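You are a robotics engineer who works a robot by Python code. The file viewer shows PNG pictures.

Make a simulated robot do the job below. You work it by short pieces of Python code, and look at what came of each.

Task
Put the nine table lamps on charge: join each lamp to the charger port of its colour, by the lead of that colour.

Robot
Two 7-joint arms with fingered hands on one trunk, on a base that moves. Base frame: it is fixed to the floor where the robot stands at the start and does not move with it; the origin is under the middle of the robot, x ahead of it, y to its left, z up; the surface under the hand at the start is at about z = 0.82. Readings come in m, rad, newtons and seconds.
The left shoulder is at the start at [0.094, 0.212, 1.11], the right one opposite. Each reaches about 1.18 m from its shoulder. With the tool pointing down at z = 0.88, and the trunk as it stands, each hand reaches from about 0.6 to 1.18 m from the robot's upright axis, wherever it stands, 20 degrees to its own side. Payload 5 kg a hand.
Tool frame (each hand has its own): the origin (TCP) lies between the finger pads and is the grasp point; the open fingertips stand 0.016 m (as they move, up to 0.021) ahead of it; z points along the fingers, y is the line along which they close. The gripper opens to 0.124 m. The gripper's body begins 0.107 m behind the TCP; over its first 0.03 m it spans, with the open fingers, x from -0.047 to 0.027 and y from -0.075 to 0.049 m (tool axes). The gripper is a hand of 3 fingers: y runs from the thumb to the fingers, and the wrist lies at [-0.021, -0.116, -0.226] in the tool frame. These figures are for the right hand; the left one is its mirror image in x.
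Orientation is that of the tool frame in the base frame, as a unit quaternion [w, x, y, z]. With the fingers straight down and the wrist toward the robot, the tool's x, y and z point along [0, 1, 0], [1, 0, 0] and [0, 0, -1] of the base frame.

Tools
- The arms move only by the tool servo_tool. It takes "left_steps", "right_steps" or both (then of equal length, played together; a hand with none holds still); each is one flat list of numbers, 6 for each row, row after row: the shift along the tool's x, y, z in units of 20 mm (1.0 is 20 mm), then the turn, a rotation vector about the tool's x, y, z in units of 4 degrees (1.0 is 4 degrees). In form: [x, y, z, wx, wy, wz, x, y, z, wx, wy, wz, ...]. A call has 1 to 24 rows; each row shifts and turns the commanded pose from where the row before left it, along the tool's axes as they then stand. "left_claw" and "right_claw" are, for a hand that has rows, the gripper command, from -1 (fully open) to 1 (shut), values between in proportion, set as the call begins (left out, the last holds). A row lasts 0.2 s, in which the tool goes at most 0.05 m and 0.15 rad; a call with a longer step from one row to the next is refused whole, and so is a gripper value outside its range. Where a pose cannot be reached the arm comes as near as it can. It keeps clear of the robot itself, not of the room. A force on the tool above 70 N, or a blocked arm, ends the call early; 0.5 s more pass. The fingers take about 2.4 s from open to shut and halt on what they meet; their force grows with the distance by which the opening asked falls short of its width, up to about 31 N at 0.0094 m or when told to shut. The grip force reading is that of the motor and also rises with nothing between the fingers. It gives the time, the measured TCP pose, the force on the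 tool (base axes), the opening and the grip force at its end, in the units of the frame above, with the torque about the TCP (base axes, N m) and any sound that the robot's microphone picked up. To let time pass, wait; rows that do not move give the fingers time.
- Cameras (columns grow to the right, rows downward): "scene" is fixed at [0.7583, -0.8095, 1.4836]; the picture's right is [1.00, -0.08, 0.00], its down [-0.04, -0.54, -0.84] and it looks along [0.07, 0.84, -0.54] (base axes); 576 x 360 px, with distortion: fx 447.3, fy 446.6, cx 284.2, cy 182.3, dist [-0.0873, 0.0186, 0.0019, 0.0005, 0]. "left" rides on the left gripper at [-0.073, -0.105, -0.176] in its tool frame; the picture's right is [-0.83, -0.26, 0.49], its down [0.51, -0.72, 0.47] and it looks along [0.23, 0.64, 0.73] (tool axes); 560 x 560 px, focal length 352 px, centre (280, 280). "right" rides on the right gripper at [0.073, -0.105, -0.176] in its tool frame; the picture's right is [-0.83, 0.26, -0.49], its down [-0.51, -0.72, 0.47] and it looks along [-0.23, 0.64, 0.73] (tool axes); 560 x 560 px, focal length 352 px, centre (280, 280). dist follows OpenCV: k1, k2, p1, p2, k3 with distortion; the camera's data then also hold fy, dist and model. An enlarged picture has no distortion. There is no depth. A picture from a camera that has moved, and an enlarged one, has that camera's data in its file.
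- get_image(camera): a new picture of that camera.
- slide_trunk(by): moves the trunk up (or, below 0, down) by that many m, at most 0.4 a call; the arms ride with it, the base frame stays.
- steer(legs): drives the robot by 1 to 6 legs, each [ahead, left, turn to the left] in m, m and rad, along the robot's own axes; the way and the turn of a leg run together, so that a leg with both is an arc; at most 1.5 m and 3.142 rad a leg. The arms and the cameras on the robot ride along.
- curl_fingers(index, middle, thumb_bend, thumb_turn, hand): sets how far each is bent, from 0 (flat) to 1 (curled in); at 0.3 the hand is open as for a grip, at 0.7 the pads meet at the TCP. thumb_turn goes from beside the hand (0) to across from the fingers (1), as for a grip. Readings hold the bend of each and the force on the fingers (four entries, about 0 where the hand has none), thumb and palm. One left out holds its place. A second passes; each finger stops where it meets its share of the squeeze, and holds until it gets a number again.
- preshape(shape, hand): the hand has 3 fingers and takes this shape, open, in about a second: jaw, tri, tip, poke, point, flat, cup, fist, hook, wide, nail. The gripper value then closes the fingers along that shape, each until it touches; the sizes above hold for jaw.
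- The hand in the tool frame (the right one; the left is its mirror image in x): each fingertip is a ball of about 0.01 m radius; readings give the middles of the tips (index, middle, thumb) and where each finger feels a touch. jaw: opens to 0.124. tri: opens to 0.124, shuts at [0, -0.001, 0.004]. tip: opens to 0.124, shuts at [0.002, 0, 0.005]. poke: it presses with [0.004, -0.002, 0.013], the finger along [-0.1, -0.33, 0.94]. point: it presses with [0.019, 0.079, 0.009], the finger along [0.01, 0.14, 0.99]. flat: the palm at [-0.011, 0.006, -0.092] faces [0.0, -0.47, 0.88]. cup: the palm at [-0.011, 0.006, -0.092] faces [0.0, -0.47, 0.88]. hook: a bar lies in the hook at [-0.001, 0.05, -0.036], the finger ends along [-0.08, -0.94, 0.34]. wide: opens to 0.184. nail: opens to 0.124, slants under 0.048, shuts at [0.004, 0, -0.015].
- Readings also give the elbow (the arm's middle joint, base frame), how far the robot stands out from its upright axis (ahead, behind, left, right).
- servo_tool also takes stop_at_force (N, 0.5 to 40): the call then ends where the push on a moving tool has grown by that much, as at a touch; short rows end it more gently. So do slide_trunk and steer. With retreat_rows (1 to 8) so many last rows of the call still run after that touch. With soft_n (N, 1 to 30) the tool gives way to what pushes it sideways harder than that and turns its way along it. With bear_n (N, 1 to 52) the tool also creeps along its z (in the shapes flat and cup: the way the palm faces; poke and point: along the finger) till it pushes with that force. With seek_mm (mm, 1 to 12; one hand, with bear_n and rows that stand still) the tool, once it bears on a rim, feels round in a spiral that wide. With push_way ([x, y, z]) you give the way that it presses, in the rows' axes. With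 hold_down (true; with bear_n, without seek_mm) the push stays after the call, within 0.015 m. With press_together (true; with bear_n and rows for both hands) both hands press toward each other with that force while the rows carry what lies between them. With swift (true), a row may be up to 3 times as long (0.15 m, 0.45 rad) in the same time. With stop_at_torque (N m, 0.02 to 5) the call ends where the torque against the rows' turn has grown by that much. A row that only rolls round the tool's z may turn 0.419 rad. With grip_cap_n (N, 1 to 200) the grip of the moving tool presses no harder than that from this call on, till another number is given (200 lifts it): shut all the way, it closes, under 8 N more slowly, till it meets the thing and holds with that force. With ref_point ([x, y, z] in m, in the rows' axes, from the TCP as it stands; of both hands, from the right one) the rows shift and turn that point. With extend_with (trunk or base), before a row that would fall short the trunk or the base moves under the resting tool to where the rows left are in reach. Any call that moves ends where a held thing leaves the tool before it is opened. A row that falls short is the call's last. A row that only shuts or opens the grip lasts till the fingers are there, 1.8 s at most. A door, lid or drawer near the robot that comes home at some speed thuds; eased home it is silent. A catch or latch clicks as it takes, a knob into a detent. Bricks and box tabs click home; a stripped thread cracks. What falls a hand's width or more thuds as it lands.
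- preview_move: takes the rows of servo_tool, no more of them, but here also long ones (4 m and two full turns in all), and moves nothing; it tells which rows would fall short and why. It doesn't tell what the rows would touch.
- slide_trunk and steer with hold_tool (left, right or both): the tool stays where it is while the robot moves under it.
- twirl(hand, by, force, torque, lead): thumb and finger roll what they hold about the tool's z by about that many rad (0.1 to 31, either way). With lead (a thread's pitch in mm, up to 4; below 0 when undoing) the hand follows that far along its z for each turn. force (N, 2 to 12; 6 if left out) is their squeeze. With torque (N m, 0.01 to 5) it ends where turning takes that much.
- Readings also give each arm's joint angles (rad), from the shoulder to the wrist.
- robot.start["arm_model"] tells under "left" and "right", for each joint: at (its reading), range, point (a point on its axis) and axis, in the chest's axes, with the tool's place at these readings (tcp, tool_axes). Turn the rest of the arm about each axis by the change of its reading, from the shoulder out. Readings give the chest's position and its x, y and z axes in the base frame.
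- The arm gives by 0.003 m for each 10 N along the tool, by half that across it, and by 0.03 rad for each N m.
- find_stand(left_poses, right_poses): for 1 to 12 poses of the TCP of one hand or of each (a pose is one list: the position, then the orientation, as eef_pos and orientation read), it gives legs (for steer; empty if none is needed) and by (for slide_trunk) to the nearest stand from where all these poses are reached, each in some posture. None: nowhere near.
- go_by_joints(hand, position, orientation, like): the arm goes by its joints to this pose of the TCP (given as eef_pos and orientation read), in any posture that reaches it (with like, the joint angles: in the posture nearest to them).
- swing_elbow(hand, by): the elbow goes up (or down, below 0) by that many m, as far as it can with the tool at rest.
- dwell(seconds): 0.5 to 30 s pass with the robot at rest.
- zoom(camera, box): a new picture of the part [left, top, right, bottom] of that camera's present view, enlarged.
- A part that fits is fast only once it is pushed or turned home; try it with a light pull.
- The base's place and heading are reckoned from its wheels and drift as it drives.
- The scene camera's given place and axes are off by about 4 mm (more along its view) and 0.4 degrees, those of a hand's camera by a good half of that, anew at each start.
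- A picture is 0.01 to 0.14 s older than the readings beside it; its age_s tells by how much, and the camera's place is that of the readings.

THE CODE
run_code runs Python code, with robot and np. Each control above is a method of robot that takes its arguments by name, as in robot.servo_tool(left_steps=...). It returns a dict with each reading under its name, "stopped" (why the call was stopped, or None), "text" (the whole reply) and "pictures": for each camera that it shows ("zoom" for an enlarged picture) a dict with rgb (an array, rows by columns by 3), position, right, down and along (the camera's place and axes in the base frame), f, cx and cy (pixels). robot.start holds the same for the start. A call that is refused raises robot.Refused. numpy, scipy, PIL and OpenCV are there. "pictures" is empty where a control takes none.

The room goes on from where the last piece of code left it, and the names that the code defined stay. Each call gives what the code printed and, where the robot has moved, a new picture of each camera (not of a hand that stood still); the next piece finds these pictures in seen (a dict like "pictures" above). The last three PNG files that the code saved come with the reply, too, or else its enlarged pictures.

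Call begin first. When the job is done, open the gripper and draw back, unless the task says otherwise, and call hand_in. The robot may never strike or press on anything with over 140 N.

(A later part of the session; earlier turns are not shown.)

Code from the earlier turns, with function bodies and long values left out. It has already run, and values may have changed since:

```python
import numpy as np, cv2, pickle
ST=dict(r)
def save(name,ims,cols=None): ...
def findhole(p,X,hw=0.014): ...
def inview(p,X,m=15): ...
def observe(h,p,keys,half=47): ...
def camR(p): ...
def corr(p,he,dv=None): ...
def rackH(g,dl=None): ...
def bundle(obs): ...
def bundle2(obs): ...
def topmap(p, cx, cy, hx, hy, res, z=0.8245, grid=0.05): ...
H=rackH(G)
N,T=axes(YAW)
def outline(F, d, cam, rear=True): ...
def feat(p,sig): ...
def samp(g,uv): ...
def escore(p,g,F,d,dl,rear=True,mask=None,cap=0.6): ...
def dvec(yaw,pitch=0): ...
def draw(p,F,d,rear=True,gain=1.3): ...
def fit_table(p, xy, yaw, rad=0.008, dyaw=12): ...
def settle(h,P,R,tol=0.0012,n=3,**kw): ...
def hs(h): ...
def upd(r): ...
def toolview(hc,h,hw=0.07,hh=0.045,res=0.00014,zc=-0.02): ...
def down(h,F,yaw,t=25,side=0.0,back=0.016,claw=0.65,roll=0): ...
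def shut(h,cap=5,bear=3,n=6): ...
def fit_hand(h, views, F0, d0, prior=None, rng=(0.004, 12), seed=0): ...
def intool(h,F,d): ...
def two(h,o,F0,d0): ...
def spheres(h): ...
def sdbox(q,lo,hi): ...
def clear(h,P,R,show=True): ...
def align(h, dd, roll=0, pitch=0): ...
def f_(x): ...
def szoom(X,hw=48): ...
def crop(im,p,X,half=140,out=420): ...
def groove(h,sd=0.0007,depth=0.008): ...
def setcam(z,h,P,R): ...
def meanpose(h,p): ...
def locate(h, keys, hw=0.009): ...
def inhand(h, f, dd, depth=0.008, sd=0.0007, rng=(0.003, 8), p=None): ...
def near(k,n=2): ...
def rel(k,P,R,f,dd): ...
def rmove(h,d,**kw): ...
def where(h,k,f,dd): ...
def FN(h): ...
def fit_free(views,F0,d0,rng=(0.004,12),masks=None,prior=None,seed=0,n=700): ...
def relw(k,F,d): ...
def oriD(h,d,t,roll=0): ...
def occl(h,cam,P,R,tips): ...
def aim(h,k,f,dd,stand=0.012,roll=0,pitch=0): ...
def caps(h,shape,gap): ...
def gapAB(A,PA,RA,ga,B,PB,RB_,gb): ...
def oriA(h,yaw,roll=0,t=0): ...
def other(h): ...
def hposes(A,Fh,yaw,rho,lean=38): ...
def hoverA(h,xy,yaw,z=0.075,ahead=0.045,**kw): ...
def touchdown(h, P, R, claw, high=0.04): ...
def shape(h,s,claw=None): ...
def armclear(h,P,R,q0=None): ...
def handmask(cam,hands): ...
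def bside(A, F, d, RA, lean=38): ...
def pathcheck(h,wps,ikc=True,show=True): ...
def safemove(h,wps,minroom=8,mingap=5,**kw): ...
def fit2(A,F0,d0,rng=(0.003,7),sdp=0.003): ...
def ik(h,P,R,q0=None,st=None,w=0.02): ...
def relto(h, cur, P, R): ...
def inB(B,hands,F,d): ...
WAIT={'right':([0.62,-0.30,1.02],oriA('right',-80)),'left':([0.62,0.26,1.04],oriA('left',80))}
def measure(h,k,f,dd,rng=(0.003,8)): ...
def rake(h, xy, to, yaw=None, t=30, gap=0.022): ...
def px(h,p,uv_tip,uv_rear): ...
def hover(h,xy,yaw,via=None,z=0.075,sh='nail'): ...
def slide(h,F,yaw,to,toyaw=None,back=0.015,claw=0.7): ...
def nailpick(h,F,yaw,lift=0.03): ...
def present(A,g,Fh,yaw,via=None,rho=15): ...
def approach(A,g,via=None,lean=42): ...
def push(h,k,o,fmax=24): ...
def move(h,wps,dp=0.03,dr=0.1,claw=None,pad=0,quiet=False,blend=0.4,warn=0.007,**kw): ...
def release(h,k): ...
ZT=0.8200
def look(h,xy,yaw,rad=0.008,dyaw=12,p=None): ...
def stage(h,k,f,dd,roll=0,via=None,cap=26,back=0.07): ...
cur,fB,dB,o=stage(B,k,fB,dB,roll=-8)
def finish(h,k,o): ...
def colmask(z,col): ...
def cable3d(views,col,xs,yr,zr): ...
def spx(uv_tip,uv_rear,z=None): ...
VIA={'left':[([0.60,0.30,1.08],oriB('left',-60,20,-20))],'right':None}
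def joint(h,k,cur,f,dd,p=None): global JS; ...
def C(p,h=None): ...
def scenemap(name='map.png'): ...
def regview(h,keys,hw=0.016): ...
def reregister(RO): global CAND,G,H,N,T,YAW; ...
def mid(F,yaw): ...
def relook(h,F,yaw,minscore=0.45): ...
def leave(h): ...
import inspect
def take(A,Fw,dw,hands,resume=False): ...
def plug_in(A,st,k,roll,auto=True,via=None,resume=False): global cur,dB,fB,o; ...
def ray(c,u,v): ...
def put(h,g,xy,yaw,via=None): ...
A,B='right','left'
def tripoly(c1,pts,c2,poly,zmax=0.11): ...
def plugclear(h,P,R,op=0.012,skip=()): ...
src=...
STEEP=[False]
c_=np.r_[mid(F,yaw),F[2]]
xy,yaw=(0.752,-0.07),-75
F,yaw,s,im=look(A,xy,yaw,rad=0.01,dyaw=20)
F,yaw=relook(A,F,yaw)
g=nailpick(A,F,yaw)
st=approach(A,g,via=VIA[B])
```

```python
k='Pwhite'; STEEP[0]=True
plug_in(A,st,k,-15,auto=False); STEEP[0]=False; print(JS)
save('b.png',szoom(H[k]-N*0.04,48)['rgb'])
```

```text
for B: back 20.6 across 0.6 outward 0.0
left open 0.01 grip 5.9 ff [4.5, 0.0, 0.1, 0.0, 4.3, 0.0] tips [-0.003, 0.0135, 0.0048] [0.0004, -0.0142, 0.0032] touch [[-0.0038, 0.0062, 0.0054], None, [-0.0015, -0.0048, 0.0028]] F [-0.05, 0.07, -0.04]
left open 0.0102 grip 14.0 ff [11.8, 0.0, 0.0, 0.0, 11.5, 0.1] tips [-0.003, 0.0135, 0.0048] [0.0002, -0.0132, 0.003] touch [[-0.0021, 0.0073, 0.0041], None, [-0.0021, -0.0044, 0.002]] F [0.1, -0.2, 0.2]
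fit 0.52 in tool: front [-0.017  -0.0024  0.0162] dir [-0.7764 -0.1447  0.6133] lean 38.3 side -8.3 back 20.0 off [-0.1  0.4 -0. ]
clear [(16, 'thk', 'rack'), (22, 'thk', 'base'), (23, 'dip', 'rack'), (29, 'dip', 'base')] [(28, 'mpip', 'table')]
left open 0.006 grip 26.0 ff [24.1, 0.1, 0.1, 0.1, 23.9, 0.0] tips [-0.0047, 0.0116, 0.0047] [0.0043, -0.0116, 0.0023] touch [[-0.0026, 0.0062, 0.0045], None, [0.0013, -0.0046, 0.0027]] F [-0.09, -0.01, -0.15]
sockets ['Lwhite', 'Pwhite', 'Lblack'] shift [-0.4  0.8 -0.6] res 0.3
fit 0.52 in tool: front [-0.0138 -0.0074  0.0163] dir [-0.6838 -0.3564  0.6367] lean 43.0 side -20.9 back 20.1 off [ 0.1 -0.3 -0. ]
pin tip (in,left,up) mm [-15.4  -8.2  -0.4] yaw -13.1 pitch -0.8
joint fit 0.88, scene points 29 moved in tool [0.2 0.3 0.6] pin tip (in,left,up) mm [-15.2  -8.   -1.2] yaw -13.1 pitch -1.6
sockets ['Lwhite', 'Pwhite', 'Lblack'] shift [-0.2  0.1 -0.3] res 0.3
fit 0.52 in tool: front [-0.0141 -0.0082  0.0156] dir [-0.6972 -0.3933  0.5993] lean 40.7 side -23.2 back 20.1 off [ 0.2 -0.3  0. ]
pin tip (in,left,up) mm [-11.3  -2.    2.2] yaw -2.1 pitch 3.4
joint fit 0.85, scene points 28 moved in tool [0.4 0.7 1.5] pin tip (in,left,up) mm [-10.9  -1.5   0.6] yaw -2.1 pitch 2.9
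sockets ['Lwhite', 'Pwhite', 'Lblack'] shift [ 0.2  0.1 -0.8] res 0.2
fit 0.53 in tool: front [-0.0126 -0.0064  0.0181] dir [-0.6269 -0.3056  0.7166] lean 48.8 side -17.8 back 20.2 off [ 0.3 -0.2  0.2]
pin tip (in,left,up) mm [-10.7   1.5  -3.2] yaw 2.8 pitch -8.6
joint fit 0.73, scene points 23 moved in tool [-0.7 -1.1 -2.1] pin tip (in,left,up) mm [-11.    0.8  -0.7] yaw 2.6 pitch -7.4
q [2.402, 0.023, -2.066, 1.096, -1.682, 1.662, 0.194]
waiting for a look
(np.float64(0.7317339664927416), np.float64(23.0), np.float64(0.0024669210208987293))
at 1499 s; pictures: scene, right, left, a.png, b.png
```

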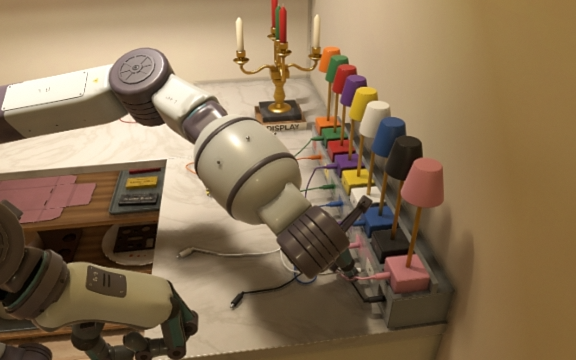

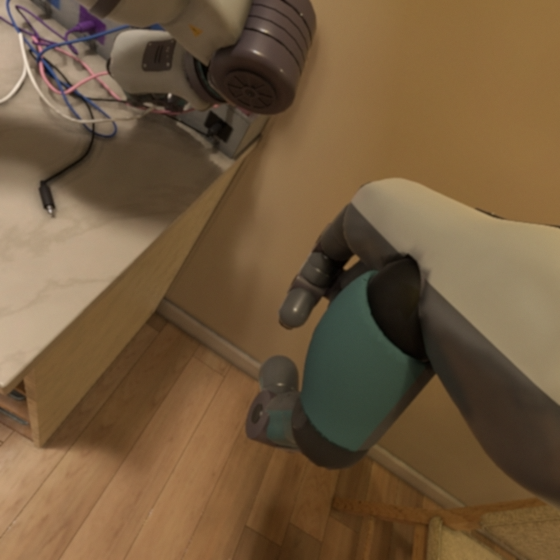

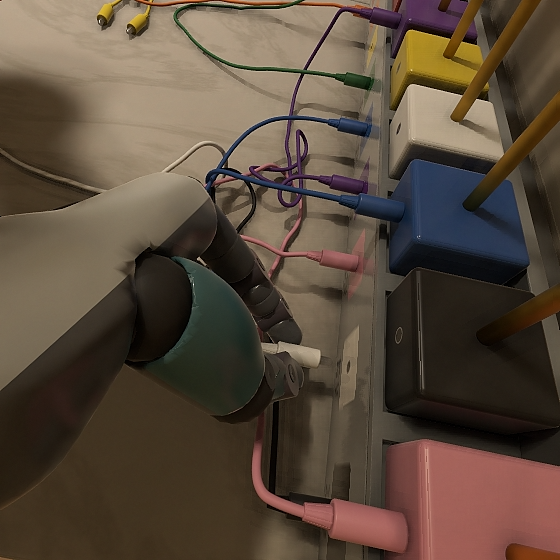

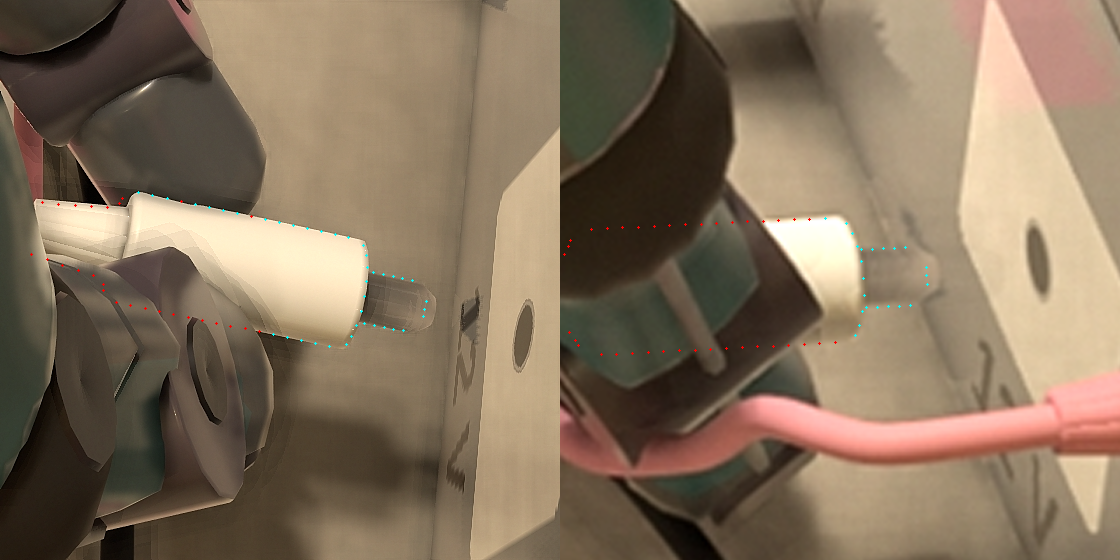

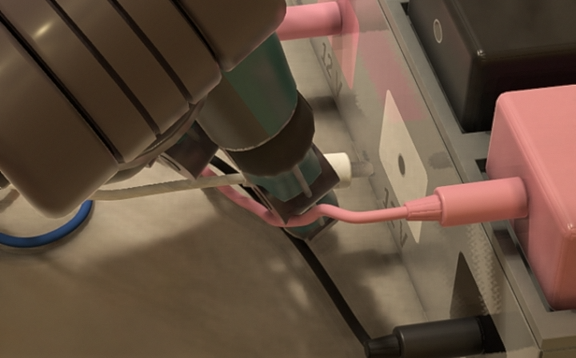

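```python
h=B; hs(h)
cur,f_,d_,o,im=measure(h,k,fB,dB); f_,d_,o,ims=joint(h,k,cur,f_,d_)
P,R=aim(h,k,f_,d_,0.009,-15); clear(h,H[k]-R@f_,R); print(plugclear(h,H[k]-R@f_,R))
r=move(h,[relto(h,cur,P,R)],dp=0.005,dr=0.04,pad=2,quiet=True,blend=0)
cur,f_,d_,o,im=measure(h,k,f_,d_); f_,d_,o,ims=joint(h,k,cur,f_,d_); fB,dB=f_,d_; save('a.png',ims); hs(h)
```

```text
left open 0.0059 grip 26.0 ff [24.0, 0.1, 0.0, 0.0, 23.9, 0.0] tips [-0.0047, 0.0116, 0.0047] [0.0043, -0.0116, 0.0023] touch [[-0.0034, 0.0061, 0.0044], None, [0.001, -0.0049, 0.0032]] F [-0.25, -0.07, 0.01]
sockets ['Lwhite', 'Pwhite', 'Lblack'] shift [ 0.2  0.1 -0.8] res 0.2
fit 0.54 in tool: front [-0.0124 -0.0061  0.0184] dir [-0.6115 -0.2893  0.7364] lean 50.3 side -16.8 back 20.2 off [ 0.2 -0.3  0. ]
pin tip (in,left,up) mm [-10.8   1.8  -3.8] yaw 3.3 pitch -10.2
joint fit 0.72, scene points 23 moved in tool [-0.8 -1.3 -2.3] pin tip (in,left,up) mm [-11.1   0.9  -0.9] yaw 3.0 pitch -8.3
clear [(10, 'thk', 'rack'), (16, 'thk', 'base'), (31, 'dip', 'rack'), (35, 'thb', 'rack')] [(23, 'mpip', 'table')]
(np.float64(0.0162), 'T2', 'Lpink')
sockets ['Lwhite', 'Pwhite', 'Lblack'] shift [ 0.   0.4 -1. ] res 0.3
fit 0.52 in tool: front [-0.014  -0.0082  0.0158] dir [-0.6949 -0.3907  0.6037] lean 41.0 side -23.0 back 20.2 off [ 0.2 -0.3  0.1]
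pin tip (in,left,up) mm [-8.6 -0.9  1.9] yaw -3.3 pitch 8.2
joint fit 0.85, scene points 30 moved in tool [0.2 0.4 0.8] pin tip (in,left,up) mm [-8.3 -0.6  0.9] yaw -3.1 pitch 7.2
left open 0.0059 grip 26.2 ff [24.1, 0.0, 0.0, 0.0, 24.0, 0.0] tips [-0.0047, 0.0116, 0.0047] [0.0043, -0.0116, 0.0023] touch [[-0.0024, 0.0053, 0.0041], None, [0.0016, -0.0046, 0.0028]] F [-0.02, 0.0, -0.06]
at 1501 s; pictures: scene, left, a.png
```

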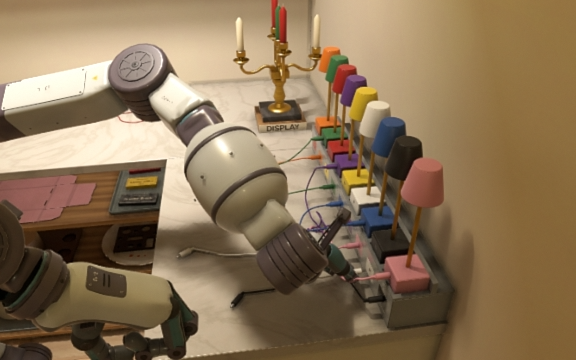

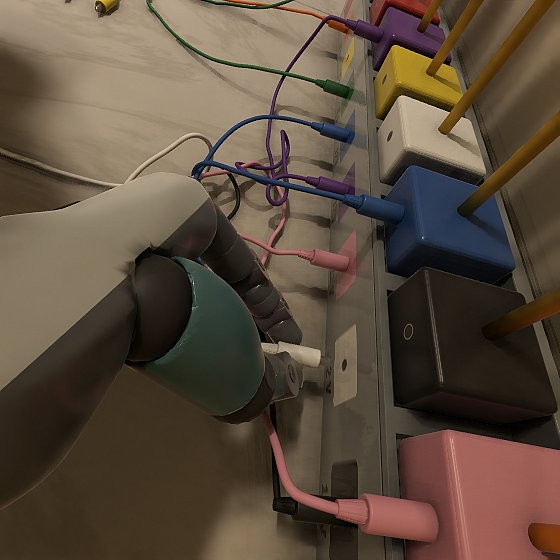

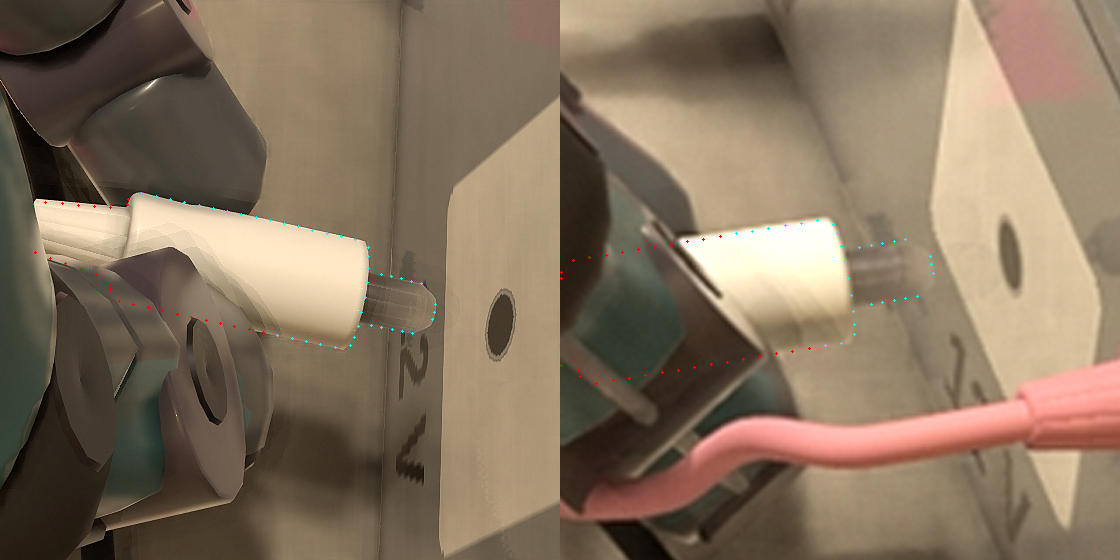

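```python
f0,d0=f_.copy(),d_.copy()
P,R=aim(h,k,f0,d0,0.009,-15); clear(h,H[k]-R@f0,R); print(plugclear(h,H[k]-R@f0,R))
r=move(h,[relto(h,cur,P,R)],dp=0.005,dr=0.04,pad=2,quiet=True,blend=0)
cur,f_,d_,o,im=measure(h,k,f0,d0,rng=(0.001,3)); f_,d_,o,ims=joint(h,k,cur,f_,d_); save('b.png',ims)
ang=np.degrees(np.arccos(d_@d0)); print('change',ang,(f_-f0)*1000)
if ang<3.5 and np.hypot(o[1],o[2])<0.002: finish(B,k,o); leave(B)
```

```text
clear [(4, 'thk', 'rack'), (10, 'thk', 'base'), (15, 'cam', 'shade'), (26, 'thb', 'base')] [(30, 'mpip', 'table')]
(np.float64(0.0128), 'T2', 'Lpink')
sockets ['Lwhite', 'Pwhite', 'Lblack'] shift [-0.4  0.1 -0.3] res 0.2
fit 0.53 in tool: front [-0.014  -0.0083  0.0156] dir [-0.694  -0.3965  0.601 ] lean 40.9 side -23.4 back 20.1 off [ 0.2 -0.3  0. ]
pin tip (in,left,up) mm [-8.8 -1.2  0.9] yaw -0.8 pitch 1.2
joint fit 0.82, scene points 25 moved in tool [0.3 0.6 1.2] pin tip (in,left,up) mm [-8.5 -0.8 -0.5] yaw -0.8 pitch 0.7
change 0.7670259515279498 [0.1593 0.0903 0.2474]
!! heard snap
['1.1:0.9(-0.2,0.2)', '3.6:1.8(-0.1,0.3)', '4.9:2.7(0.2,-0.2)', '4.8:5.3(1.0,-0.4)', '6.6:7.3(1.1,-0.3)', '8.3:5.6(0.5,-0.4)', '10.7:6.5(1.1,-0.8)', '11.1:10.8(0.5,-1.5)', '11.7:15.0(1.0,-1.9)'] ['snap']
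left open 0.0047 grip 26.1 ff [27.2, 0.1, 0.1, 0.0, 26.6, 0.0] tips [-0.0047, 0.0125, 0.005] [0.0054, -0.011, 0.0019] touch [[-0.0017, 0.007, 0.0041], None, [0.0019, -0.0042, 0.002]] F [-15.0, 0.12, -1.87]
snap True
after easing [-2.  -2.5 -1.8]
at 1530 s; pictures: scene, left, b.png, a.png, map.png
```

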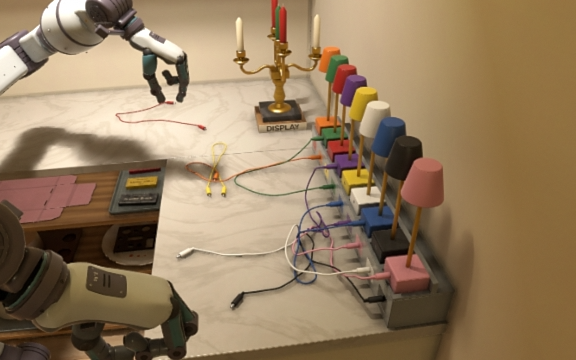

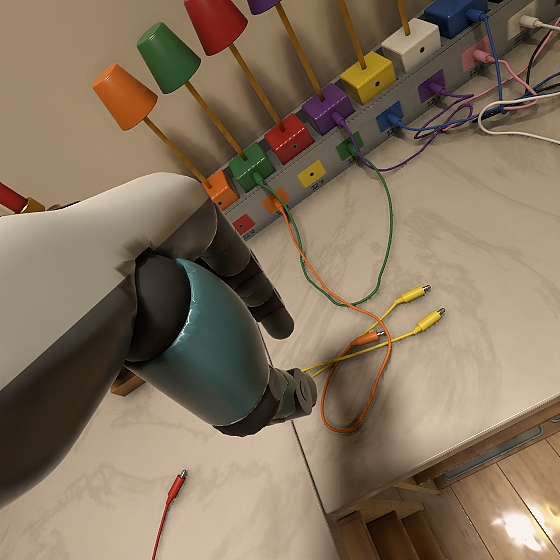

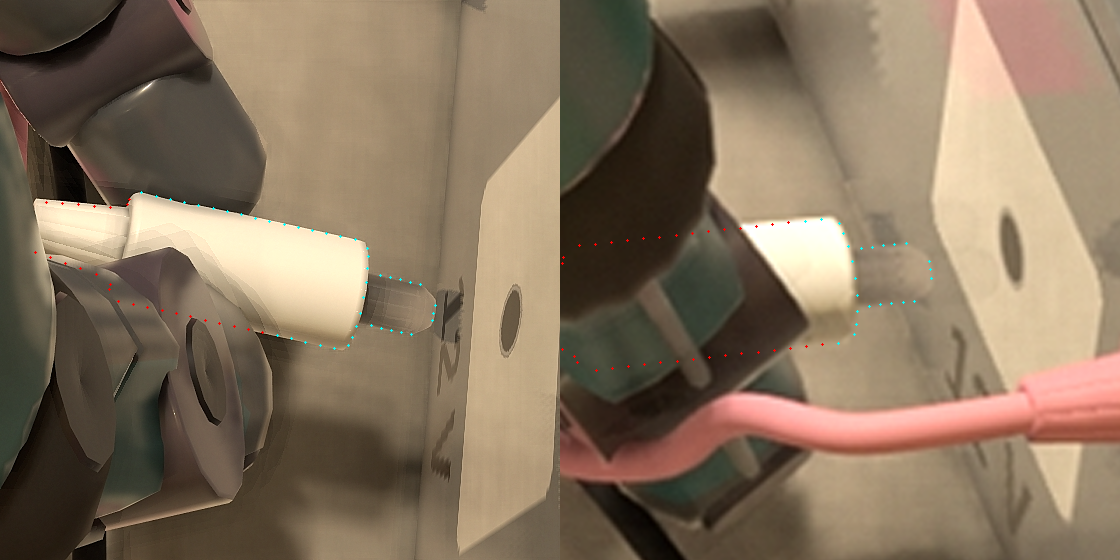

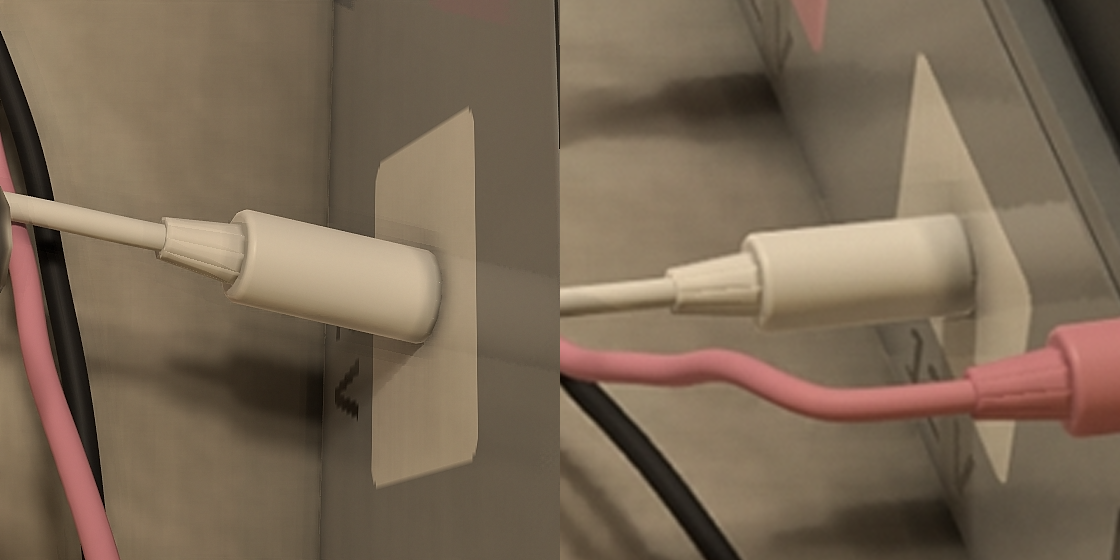

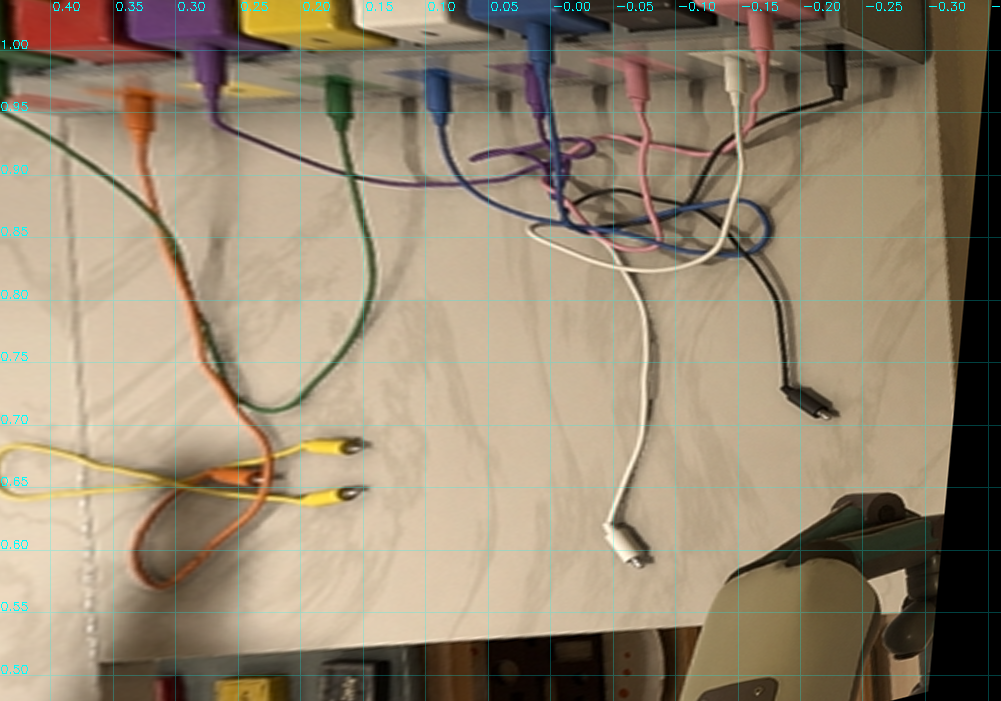

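```python
A,B='right','left'
xy,yaw=(0.719,-0.208),-125
hover(A,xy,yaw); F,yaw,s,im=look(A,xy,yaw,dyaw=15); save('c.png',im)
if s>0.45:
    F,yaw=relook(A,F,yaw)
    g=nailpick(A,F,yaw); present(A,g,[0.80,-0.26,0.935],-58)
    save('b.png',szoom([0.82,-0.18,0.88],60)['rgb'])
```

```text
q [2.41, 0.578, -1.81, 2.073, -2.014, 1.703, -1.054]
plug front [ 0.7104 -0.2176  0.8259] yaw -123.5 score 0.67
q [2.414, 0.583, -1.808, 2.079, -2.021, 1.689, -1.077]
plug front [ 0.7104 -0.217   0.8259] yaw -123.6 score 0.67
down: off plan [-1.1  0.3  0.2] touch [[0.0103, 0.0144, -0.0046], None, None]
None [ 0.7103 -0.2157  0.8147]
right open 0.0065 grip 4.7 ff [5.4, 0.1, 0.0, 0.0, 4.3, 0.0] tips [0.0063, 0.0109, -0.0146] [0.0028, -0.0145, -0.017] touch [[0.007, 0.0047, -0.0112], None, [0.0026, -0.0071, -0.0133]] F [0.32, -0.21, 2.73]
right open 0.004 grip 11.4 ff [9.9, 0.0, 0.0, 0.1, 9.8, 0.0] tips [0.0066, 0.0109, -0.0143] [0.0027, -0.0136, -0.0173] touch [[0.0039, 0.0044, -0.0115], None, [0.0032, -0.0074, -0.0134]] F [0.1, -0.2, -0.4]
right open 0.0033 grip 11.8 ff [10.4, 0.1, 0.1, 0.1, 10.3, 0.1] tips [0.0063, 0.0102, -0.0139] [0.002, -0.0149, -0.0159] touch [[0.0041, 0.0026, -0.0097], None, [0.0024, -0.0072, -0.0128]] F [-1.6, -0.9, -0.9]
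at 1548 s; pictures: scene, right, c.png, b.png
```

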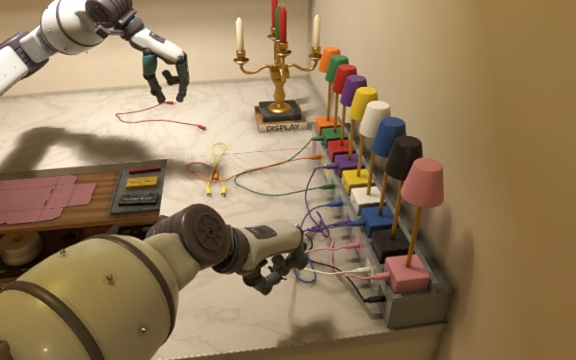

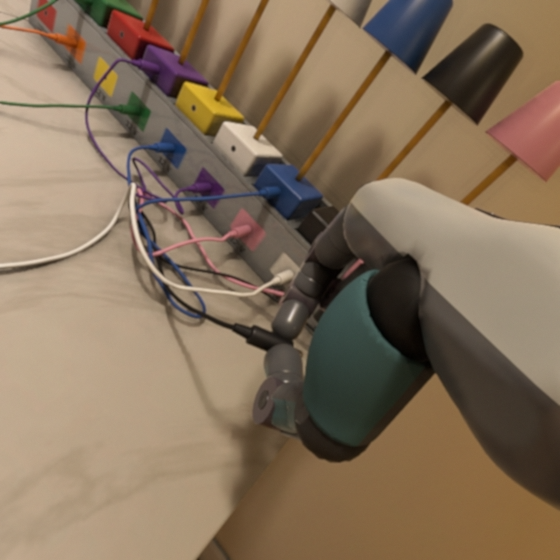

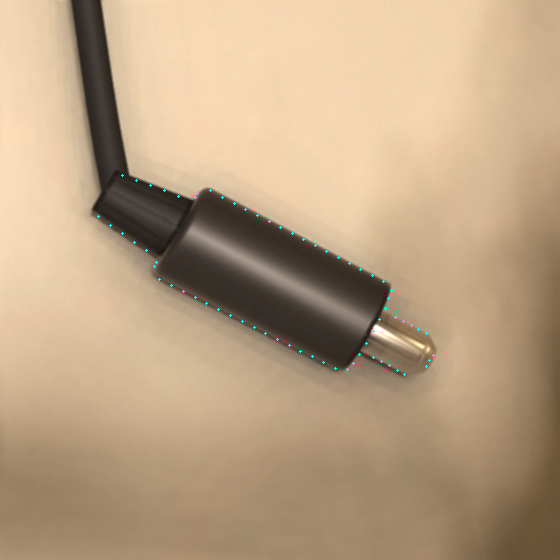

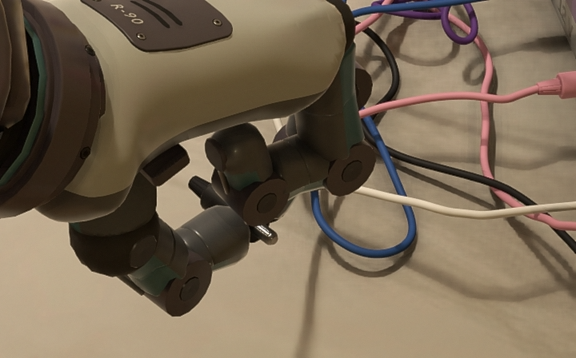

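```python
st=approach(A,g,via=VIA[B]); inB(B,st[2],st[0],st[1])
for roll in (-20,-15,-8):
    P,R=aim('left','Lblack',fB,dB,0.0,roll); print(roll,plugclear('left',P+N*0.009,R,0.026),[c for c in clear('left',P+N*0.009,R,False) if c[2]!='table'][:2])
```

```text
two-view fit 1.38 shift in A axes [ 0.4 -0.6 -1.3] dir [-0.997  0.076 -0.029]
two-view fit 1.34 shift in A axes [ 0.2 -0.6 -0.5] dir [-0.996  0.081 -0.043]
for B: back 19.3 across -0.2 outward 0.7
-20 (np.float64(0.0262), 'I1', 'Lblue') [(11, 'cam', 'shade'), (11, 'thk', 'base')]
-15 (np.float64(0.028), 'I1', 'Lblue') [(8, 'cam', 'shade'), (9, 'thk', 'base')]
-8 (np.float64(0.028), 'T0', 'Lpink') [(6, 'thk', 'base'), (14, 'cam', 'shade')]
at 1557 s; pictures: scene, left, a.png
```

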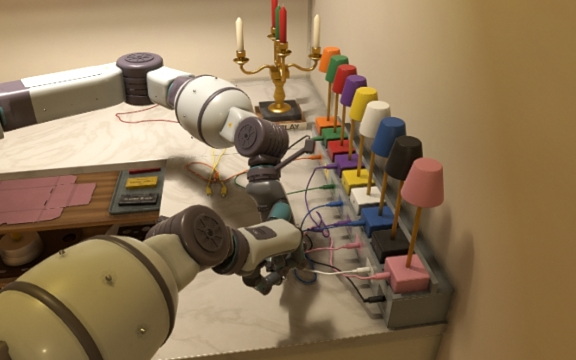

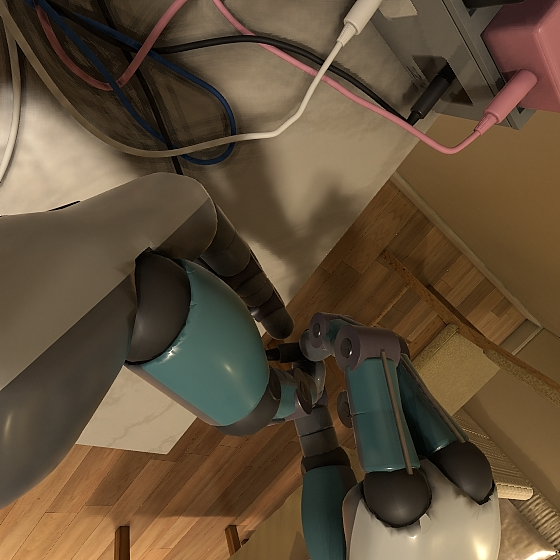

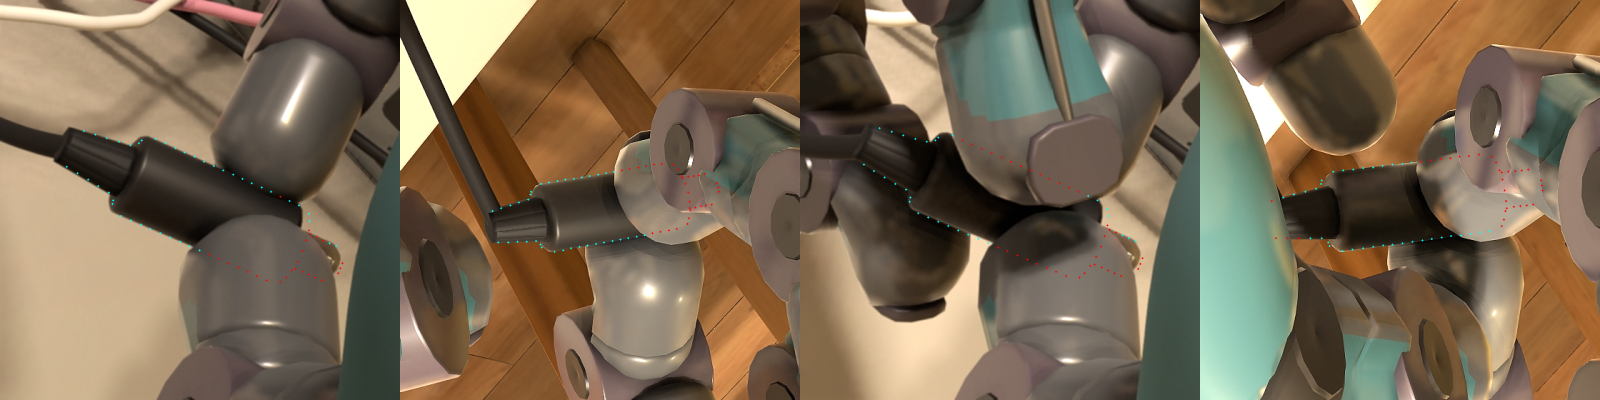

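```python
def plug_in(A,st,k,roll,auto=True,via=None,resume=False,cap=22):
    global cur,fB,dB,o
    B=other(A); fB,dB=take(A,*st,resume=resume)
    safemove(A,[WAIT[A]],quiet=True)
    cur,fB,dB,o=stage(B,k,fB,dB,roll=roll,via=via,cap=cap)
    import shutil; shutil.copy('a.png','b.png')
    ang=np.degrees(np.arccos((cur[1]@dB)@N)); room=[c for c in clear(B,H[k]-cur[1]@fB,cur[1],False) if c[2]!='table'][0]; print('JS',np.round(JS,4),'angle %.1f'%ang,room)
    if auto and JS[0]>1.0 and JS[1]>18 and JS[2]<0.004 and np.hypot(o[1],o[2])<0.003 and ang<4 and room[0]>4: finish(B,k,o); return True
    print('waiting for a look'); return False
k='Lblack'
if plug_in(A,st,k,-15): leave(B)
```

```text
for B: back 19.3 across -0.2 outward 0.7
left open 0.0024 grip 5.9 ff [8.5, 0.0, 0.0, 0.0, 7.5, 0.0] tips [-0.0033, 0.0123, 0.0058] [0.0005, -0.0142, 0.0047] touch [[-0.0028, 0.0068, 0.0054], None, [0.0, -0.0048, 0.0035]] F [0.23, 0.56, 0.11]
left open 0.0019 grip 14.2 ff [15.0, 0.0, 0.0, 0.1, 14.8, 0.0] tips [-0.0033, 0.0123, 0.0058] [0.0007, -0.0135, 0.0041] touch [[-0.0017, 0.0063, 0.0062], None, [0.0, -0.0046, 0.0037]] F [0.3, 0.3, 0.3]
fit 0.70 in tool: front [-0.0161 -0.004   0.0172] dir [-0.7681 -0.1667  0.6183] lean 38.8 side -9.6 back 19.5 off [ 0.2 -0.2  0.2]
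clear [(18, 'thk', 'base'), (25, 'dip', 'base'), (29, 'cam', 'shade'), (29, 'dip', 'rack')] [(88, 'mpip', 'table')]
left open 0.0008 grip 22.1 ff [23.5, 0.0, 0.0, 0.0, 23.6, 0.0] tips [-0.0058, 0.0111, 0.0059] [0.0026, -0.0134, 0.0042] touch [[-0.0028, 0.0057, 0.0049], None, [0.0002, -0.0064, 0.0041]] F [0.16, -0.07, 0.09]
sockets ['Lwhite', 'Lblack'] shift [-0.   0.2 -0.9] res 0.2
fit 0.73 in tool: front [-0.0153 -0.0087  0.017 ] dir [-0.715  -0.3614  0.5985] lean 39.9 side -21.2 back 19.7 off [ 0.3 -0.4  0.1]
pin tip (in,left,up) mm [-14.2  -4.8   2.1] yaw -11.6 pitch 2.0
joint fit 1.42, scene points 31 moved in tool [0.5 0.8 1.7] pin tip (in,left,up) mm [-13.7  -4.4   0.2] yaw -11.9 pitch 1.3
sockets ['Lwhite', 'Lblack'] shift [ 0.3 -0.  -0.3] res 0.1
fit 0.69 in tool: front [-0.0185 -0.0011  0.0172] dir [-0.7944 -0.0053  0.6074] lean 37.4 side -0.3 back 20.4 off [0.1 0.1 0.1]
pin tip (in,left,up) mm [-12.1  11.5   0.7] yaw 21.5 pitch -2.1
joint fit 1.31, scene points 23 moved in tool [0.4 0.9 1.6] pin tip (in,left,up) mm [-11.8  12.2  -0.9] yaw 21.1 pitch -1.4
sockets ['Lwhite', 'Lblack'] shift [ 0.8  0.1 -0.3] res 0.2
fit 0.73 in tool: front [-0.0164 -0.004   0.0172] dir [-0.7737 -0.164   0.612 ] lean 38.3 side -9.4 back 19.8 off [ 0.2 -0.2  0.2]
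pin tip (in,left,up) mm [-10.9  -5.4   1.7] yaw -8.9 pitch 0.9
joint fit 1.39, scene points 31 moved in tool [0.6 1.  2. ] pin tip (in,left,up) mm [-10.2  -5.   -0.5] yaw -9.2 pitch 0.0
q [2.492, 0.171, -2.061, 1.351, -1.819, 1.468, -0.021]
JS [ 1.3874 31.      0.0023] angle 9.2 (19, 'dip', 'base')
waiting for a look
at 1580 s; pictures: scene, right, left, a.png, b.png
```

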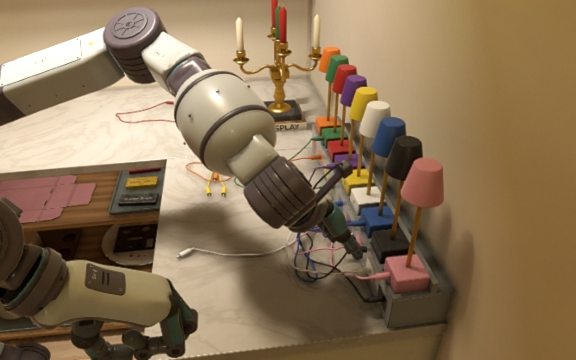

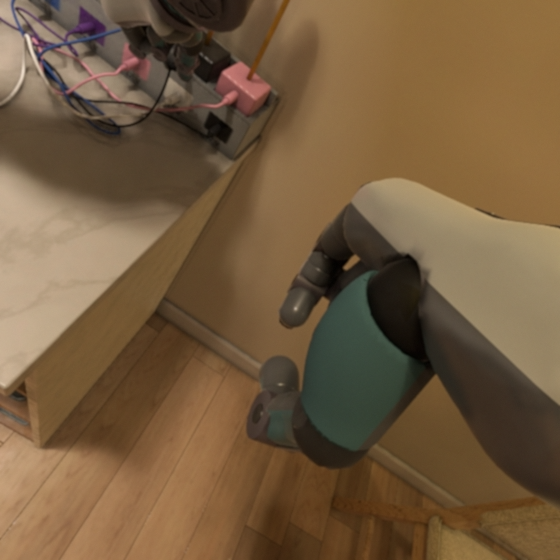

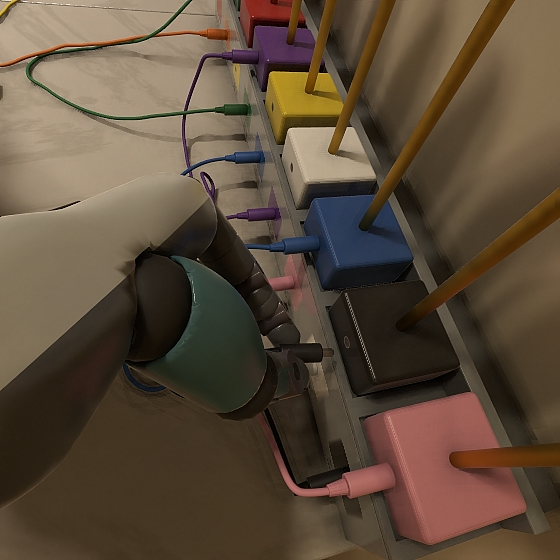

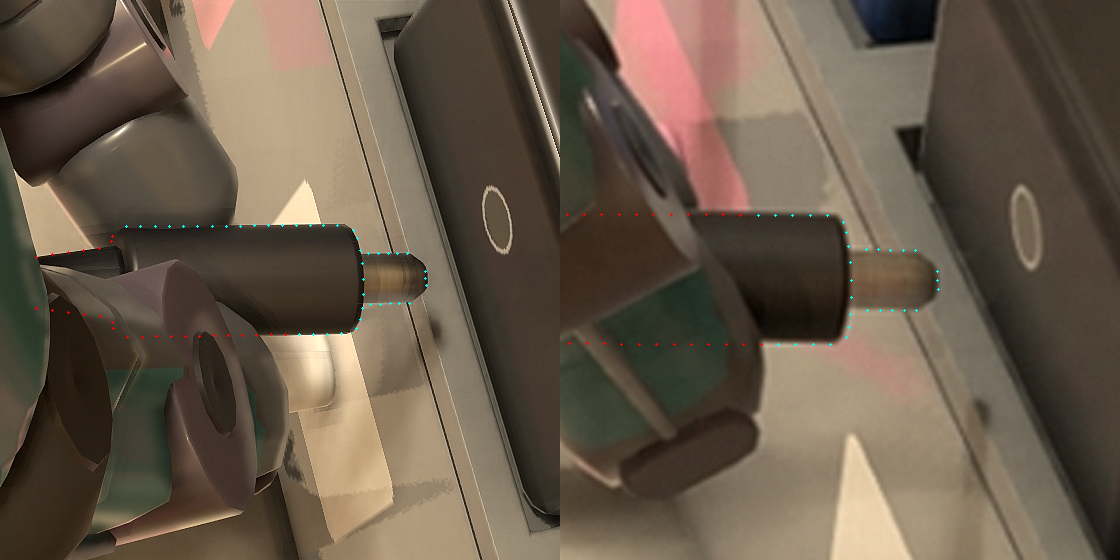

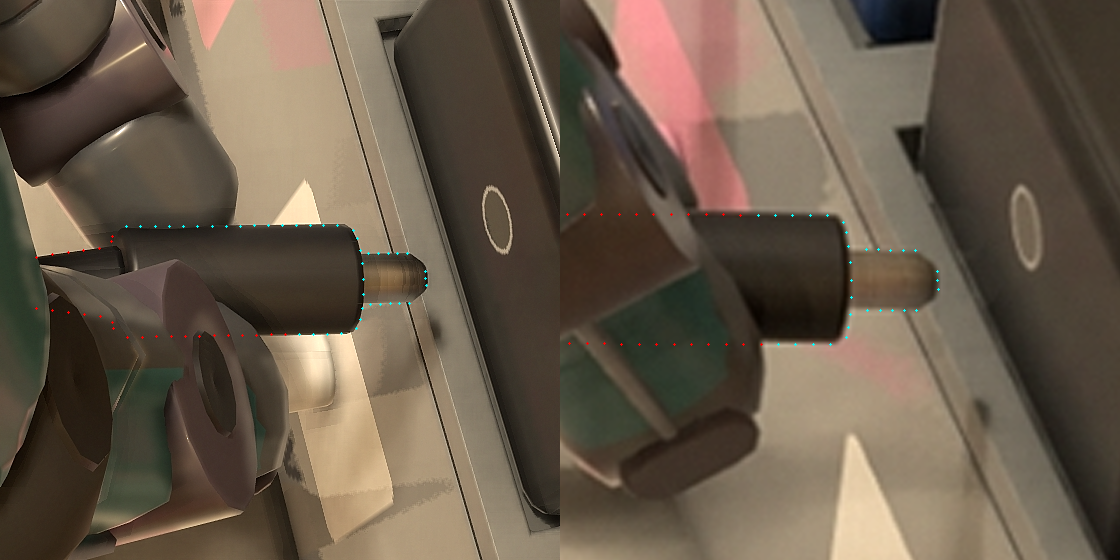

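```python
h=B
for i in range(4):
    upd(robot.servo_tool(left_steps=[0]*6*3)); hs(h); print(ST['left_bend'])
    cur,f_,d_,o,im=measure(h,k,fB,dB,rng=(0.006,16))
```

```text
left open 0.0012 grip 22.1 ff [21.9, 0.0, 0.1, 0.0, 22.1, 0.1] tips [-0.0025, 0.0123, 0.006] [0.0021, -0.0131, 0.0028] touch [[-0.0021, 0.006, 0.0053], None, [0.0005, -0.0042, 0.0039]] F [-0.03, -0.15, -0.37]
[0.66, 1.0, 0.69, 1.0]
sockets ['Lwhite', 'Lblack'] shift [ 0.7 -0.  -0.1] res 0.1
fit 0.73 in tool: front [-0.0153 -0.0054  0.0171] dir [-0.7525 -0.2337  0.6158] lean 39.3 side -13.5 back 20.4 off [ 0.2 -0.3  0.2]
pin tip (in,left,up) mm [-12.   -7.7   1.6] yaw -13.1 pitch 1.1
left open 0.0012 grip 22.1 ff [22.0, 0.0, 0.0, 0.0, 22.0, 0.0] tips [-0.0025, 0.0123, 0.006] [0.0021, -0.0131, 0.0028] touch [[-0.0019, 0.0063, 0.0047], None, [0.0014, -0.0051, 0.0036]] F [-0.15, -0.19, 0.13]
[0.66, 1.0, 0.69, 1.0]
sockets ['Lwhite', 'Lblack'] shift [ 0.7 -0.  -0.1] res 0.1
fit 0.72 in tool: front [-0.0153 -0.0054  0.0172] dir [-0.7521 -0.2345  0.6159] lean 39.3 side -13.6 back 20.4 off [ 0.3 -0.2  0.2]
pin tip (in,left,up) mm [-11.9  -7.7   1.5] yaw -13.1 pitch 1.1
left open 0.0013 grip 21.9 ff [23.4, 0.0, 0.0, 0.0, 23.5, 0.1] tips [-0.0031, 0.0131, 0.006] [0.0014, -0.0114, 0.0025] touch [[-0.0025, 0.0068, 0.0057], None, [0.0002, -0.0046, 0.0041]] F [-0.18, -0.2, 0.01]
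[0.65, 1.0, 0.69, 1.0]
sockets ['Lwhite', 'Lblack'] shift [ 0.7  0.1 -0.2] res 0.1
fit 0.71 in tool: front [-0.0156 -0.0049  0.0173] dir [-0.7561 -0.2272  0.6137] lean 39.1 side -13.1 back 20.5 off [ 0.7 -1.1  0.5]
pin tip (in,left,up) mm [-11.5  -7.1   1.4] yaw -12.6 pitch 1.2
left open 0.0013 grip 21.8 ff [23.3, 0.0, 0.0, 0.1, 23.3, 0.0] tips [-0.0031, 0.0131, 0.006] [0.0014, -0.0114, 0.0025] touch [[-0.002, 0.0072, 0.0052], None, [0.0004, -0.0051, 0.0038]] F [-0.23, -0.16, 0.13]
[0.65, 1.0, 0.69, 1.0]
sockets ['Lwhite', 'Lblack'] shift [ 0.7  0.1 -0.2] res 0.1
fit 0.71 in tool: front [-0.0156 -0.0048  0.0174] dir [-0.7562 -0.2281  0.6133] lean 39.0 side -13.2 back 20.5 off [ 0.8 -1.   0.6]
pin tip (in,left,up) mm [-11.5  -7.1   1.3] yaw -12.7 pitch 1.2
at 1583 s; pictures: scene, 2001_zoom.png, 2002_zoom.png, 2003_zoom.png
```

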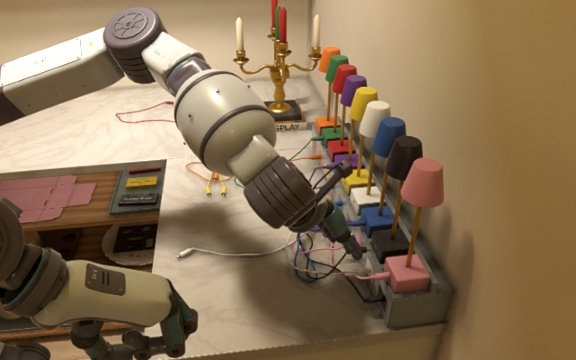

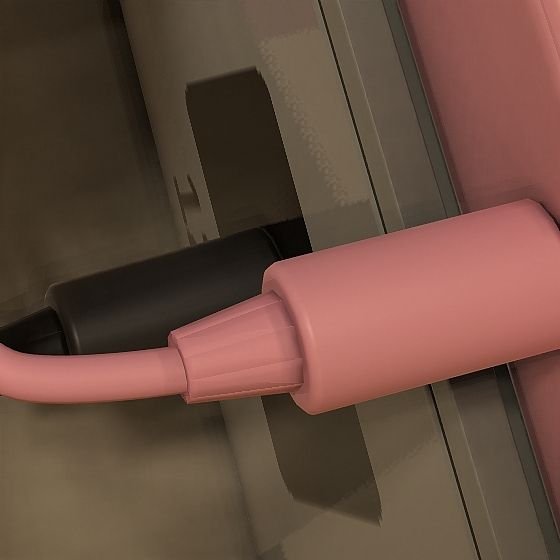

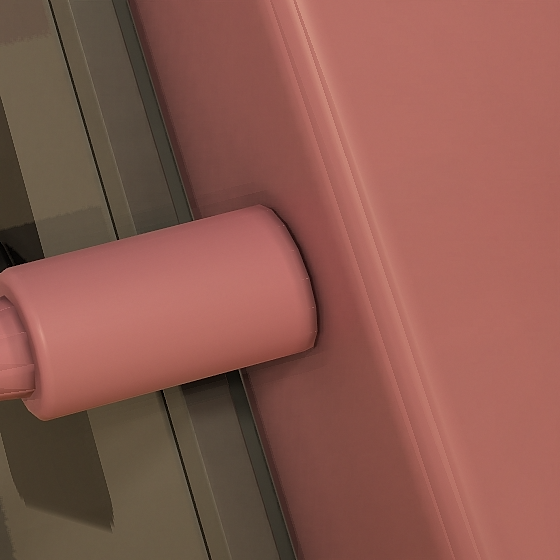

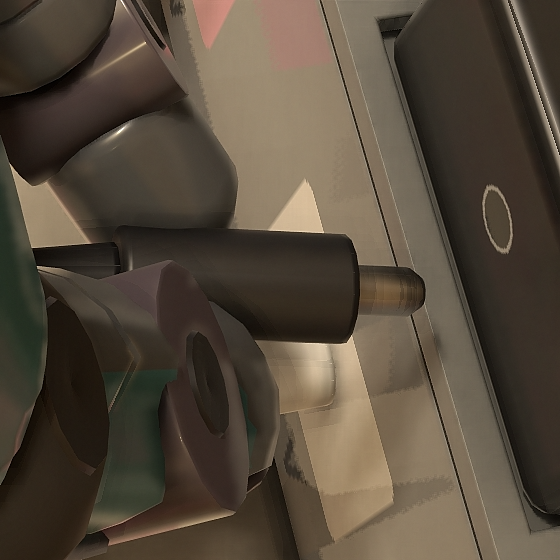

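```python
def reaim(h,k,roll,n=3,rng=(0.004,10)):
    global cur,fB,dB,o
    for i in range(n):
        P,R=aim(h,k,fB,dB,0.009,roll); a=[c for c in clear(h,H[k]-R@fB,R,False) if c[2]!='table'][0]
        if a[0]<4: print(a); raise RuntimeError('tight')
        r=move(h,[relto(h,cur,P,R)],dp=0.005,dr=0.04,pad=3,quiet=True,blend=0); d0=dB.copy()
        cur,fB,dB,o,im=measure(h,k,fB,dB,rng=rng); fB,dB,o,ims=joint(h,k,cur,fB,dB); save('b.png',ims)
        ang=np.degrees(np.arccos((cur[1]@dB)@N)); print('angle %.1f change %.1f'%(ang,np.degrees(np.arccos(min(1,dB@d0)))))
        if ang<3 and np.hypot(o[1],o[2])<0.0022: return True
    return False
fB,dB,o,ims=joint(h,k,cur,f_,d_)
if reaim(h,k,-15): finish(B,k,o); leave(B)
```

```text
joint fit 1.41, scene points 32 moved in tool [0.5 0.8 1.6] pin tip (in,left,up) mm [-10.9  -6.6  -0.5] yaw -12.7 pitch 0.6
sockets ['Lwhite', 'Lblack'] shift [-0.4  0.2 -0.6] res 0.1
fit 0.70 in tool: front [-0.0156 -0.0048  0.0174] dir [-0.7538 -0.225   0.6174] lean 39.3 side -13.0 back 20.5 off [ 0.7 -1.1  0.5]
pin tip (in,left,up) mm [-10.1  -1.4   1. ] yaw 0.0 pitch 0.3
joint fit 1.40, scene points 28 moved in tool [0.4 0.7 1.4] pin tip (in,left,up) mm [-9.7 -0.9 -0.6] yaw -0.2 pitch 0.2
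angle 0.3 change 0.3
!! heard snap
['0.8:1.1(-0.4,0.2)', '1.5:2.8(-0.3,-0.2)', '3.3:4.1(-0.4,-0.2)', '5.3:4.9(-0.5,-0.5)', '6.5:7.8(-0.6,-0.9)', '9.4:6.3(-0.5,-0.6)', '10.8:8.6(-0.6,-1.6)', '11.2:13.4(-0.5,-2.2)'] ['snap']
left open 0.0014 grip 22.4 ff [23.7, 0.0, 0.0, 0.0, 23.5, 0.0] tips [-0.0024, 0.0133, 0.0064] [0.0023, -0.012, 0.0028] touch [[-0.0017, 0.0073, 0.0046], None, [0.0004, -0.0057, 0.0039]] F [-13.37, -1.33, -2.17]
snap True
after easing [-1.9 -2.2 -1. ]
at 1611 s; pictures: scene, left, b.png, a.png, map.png
```

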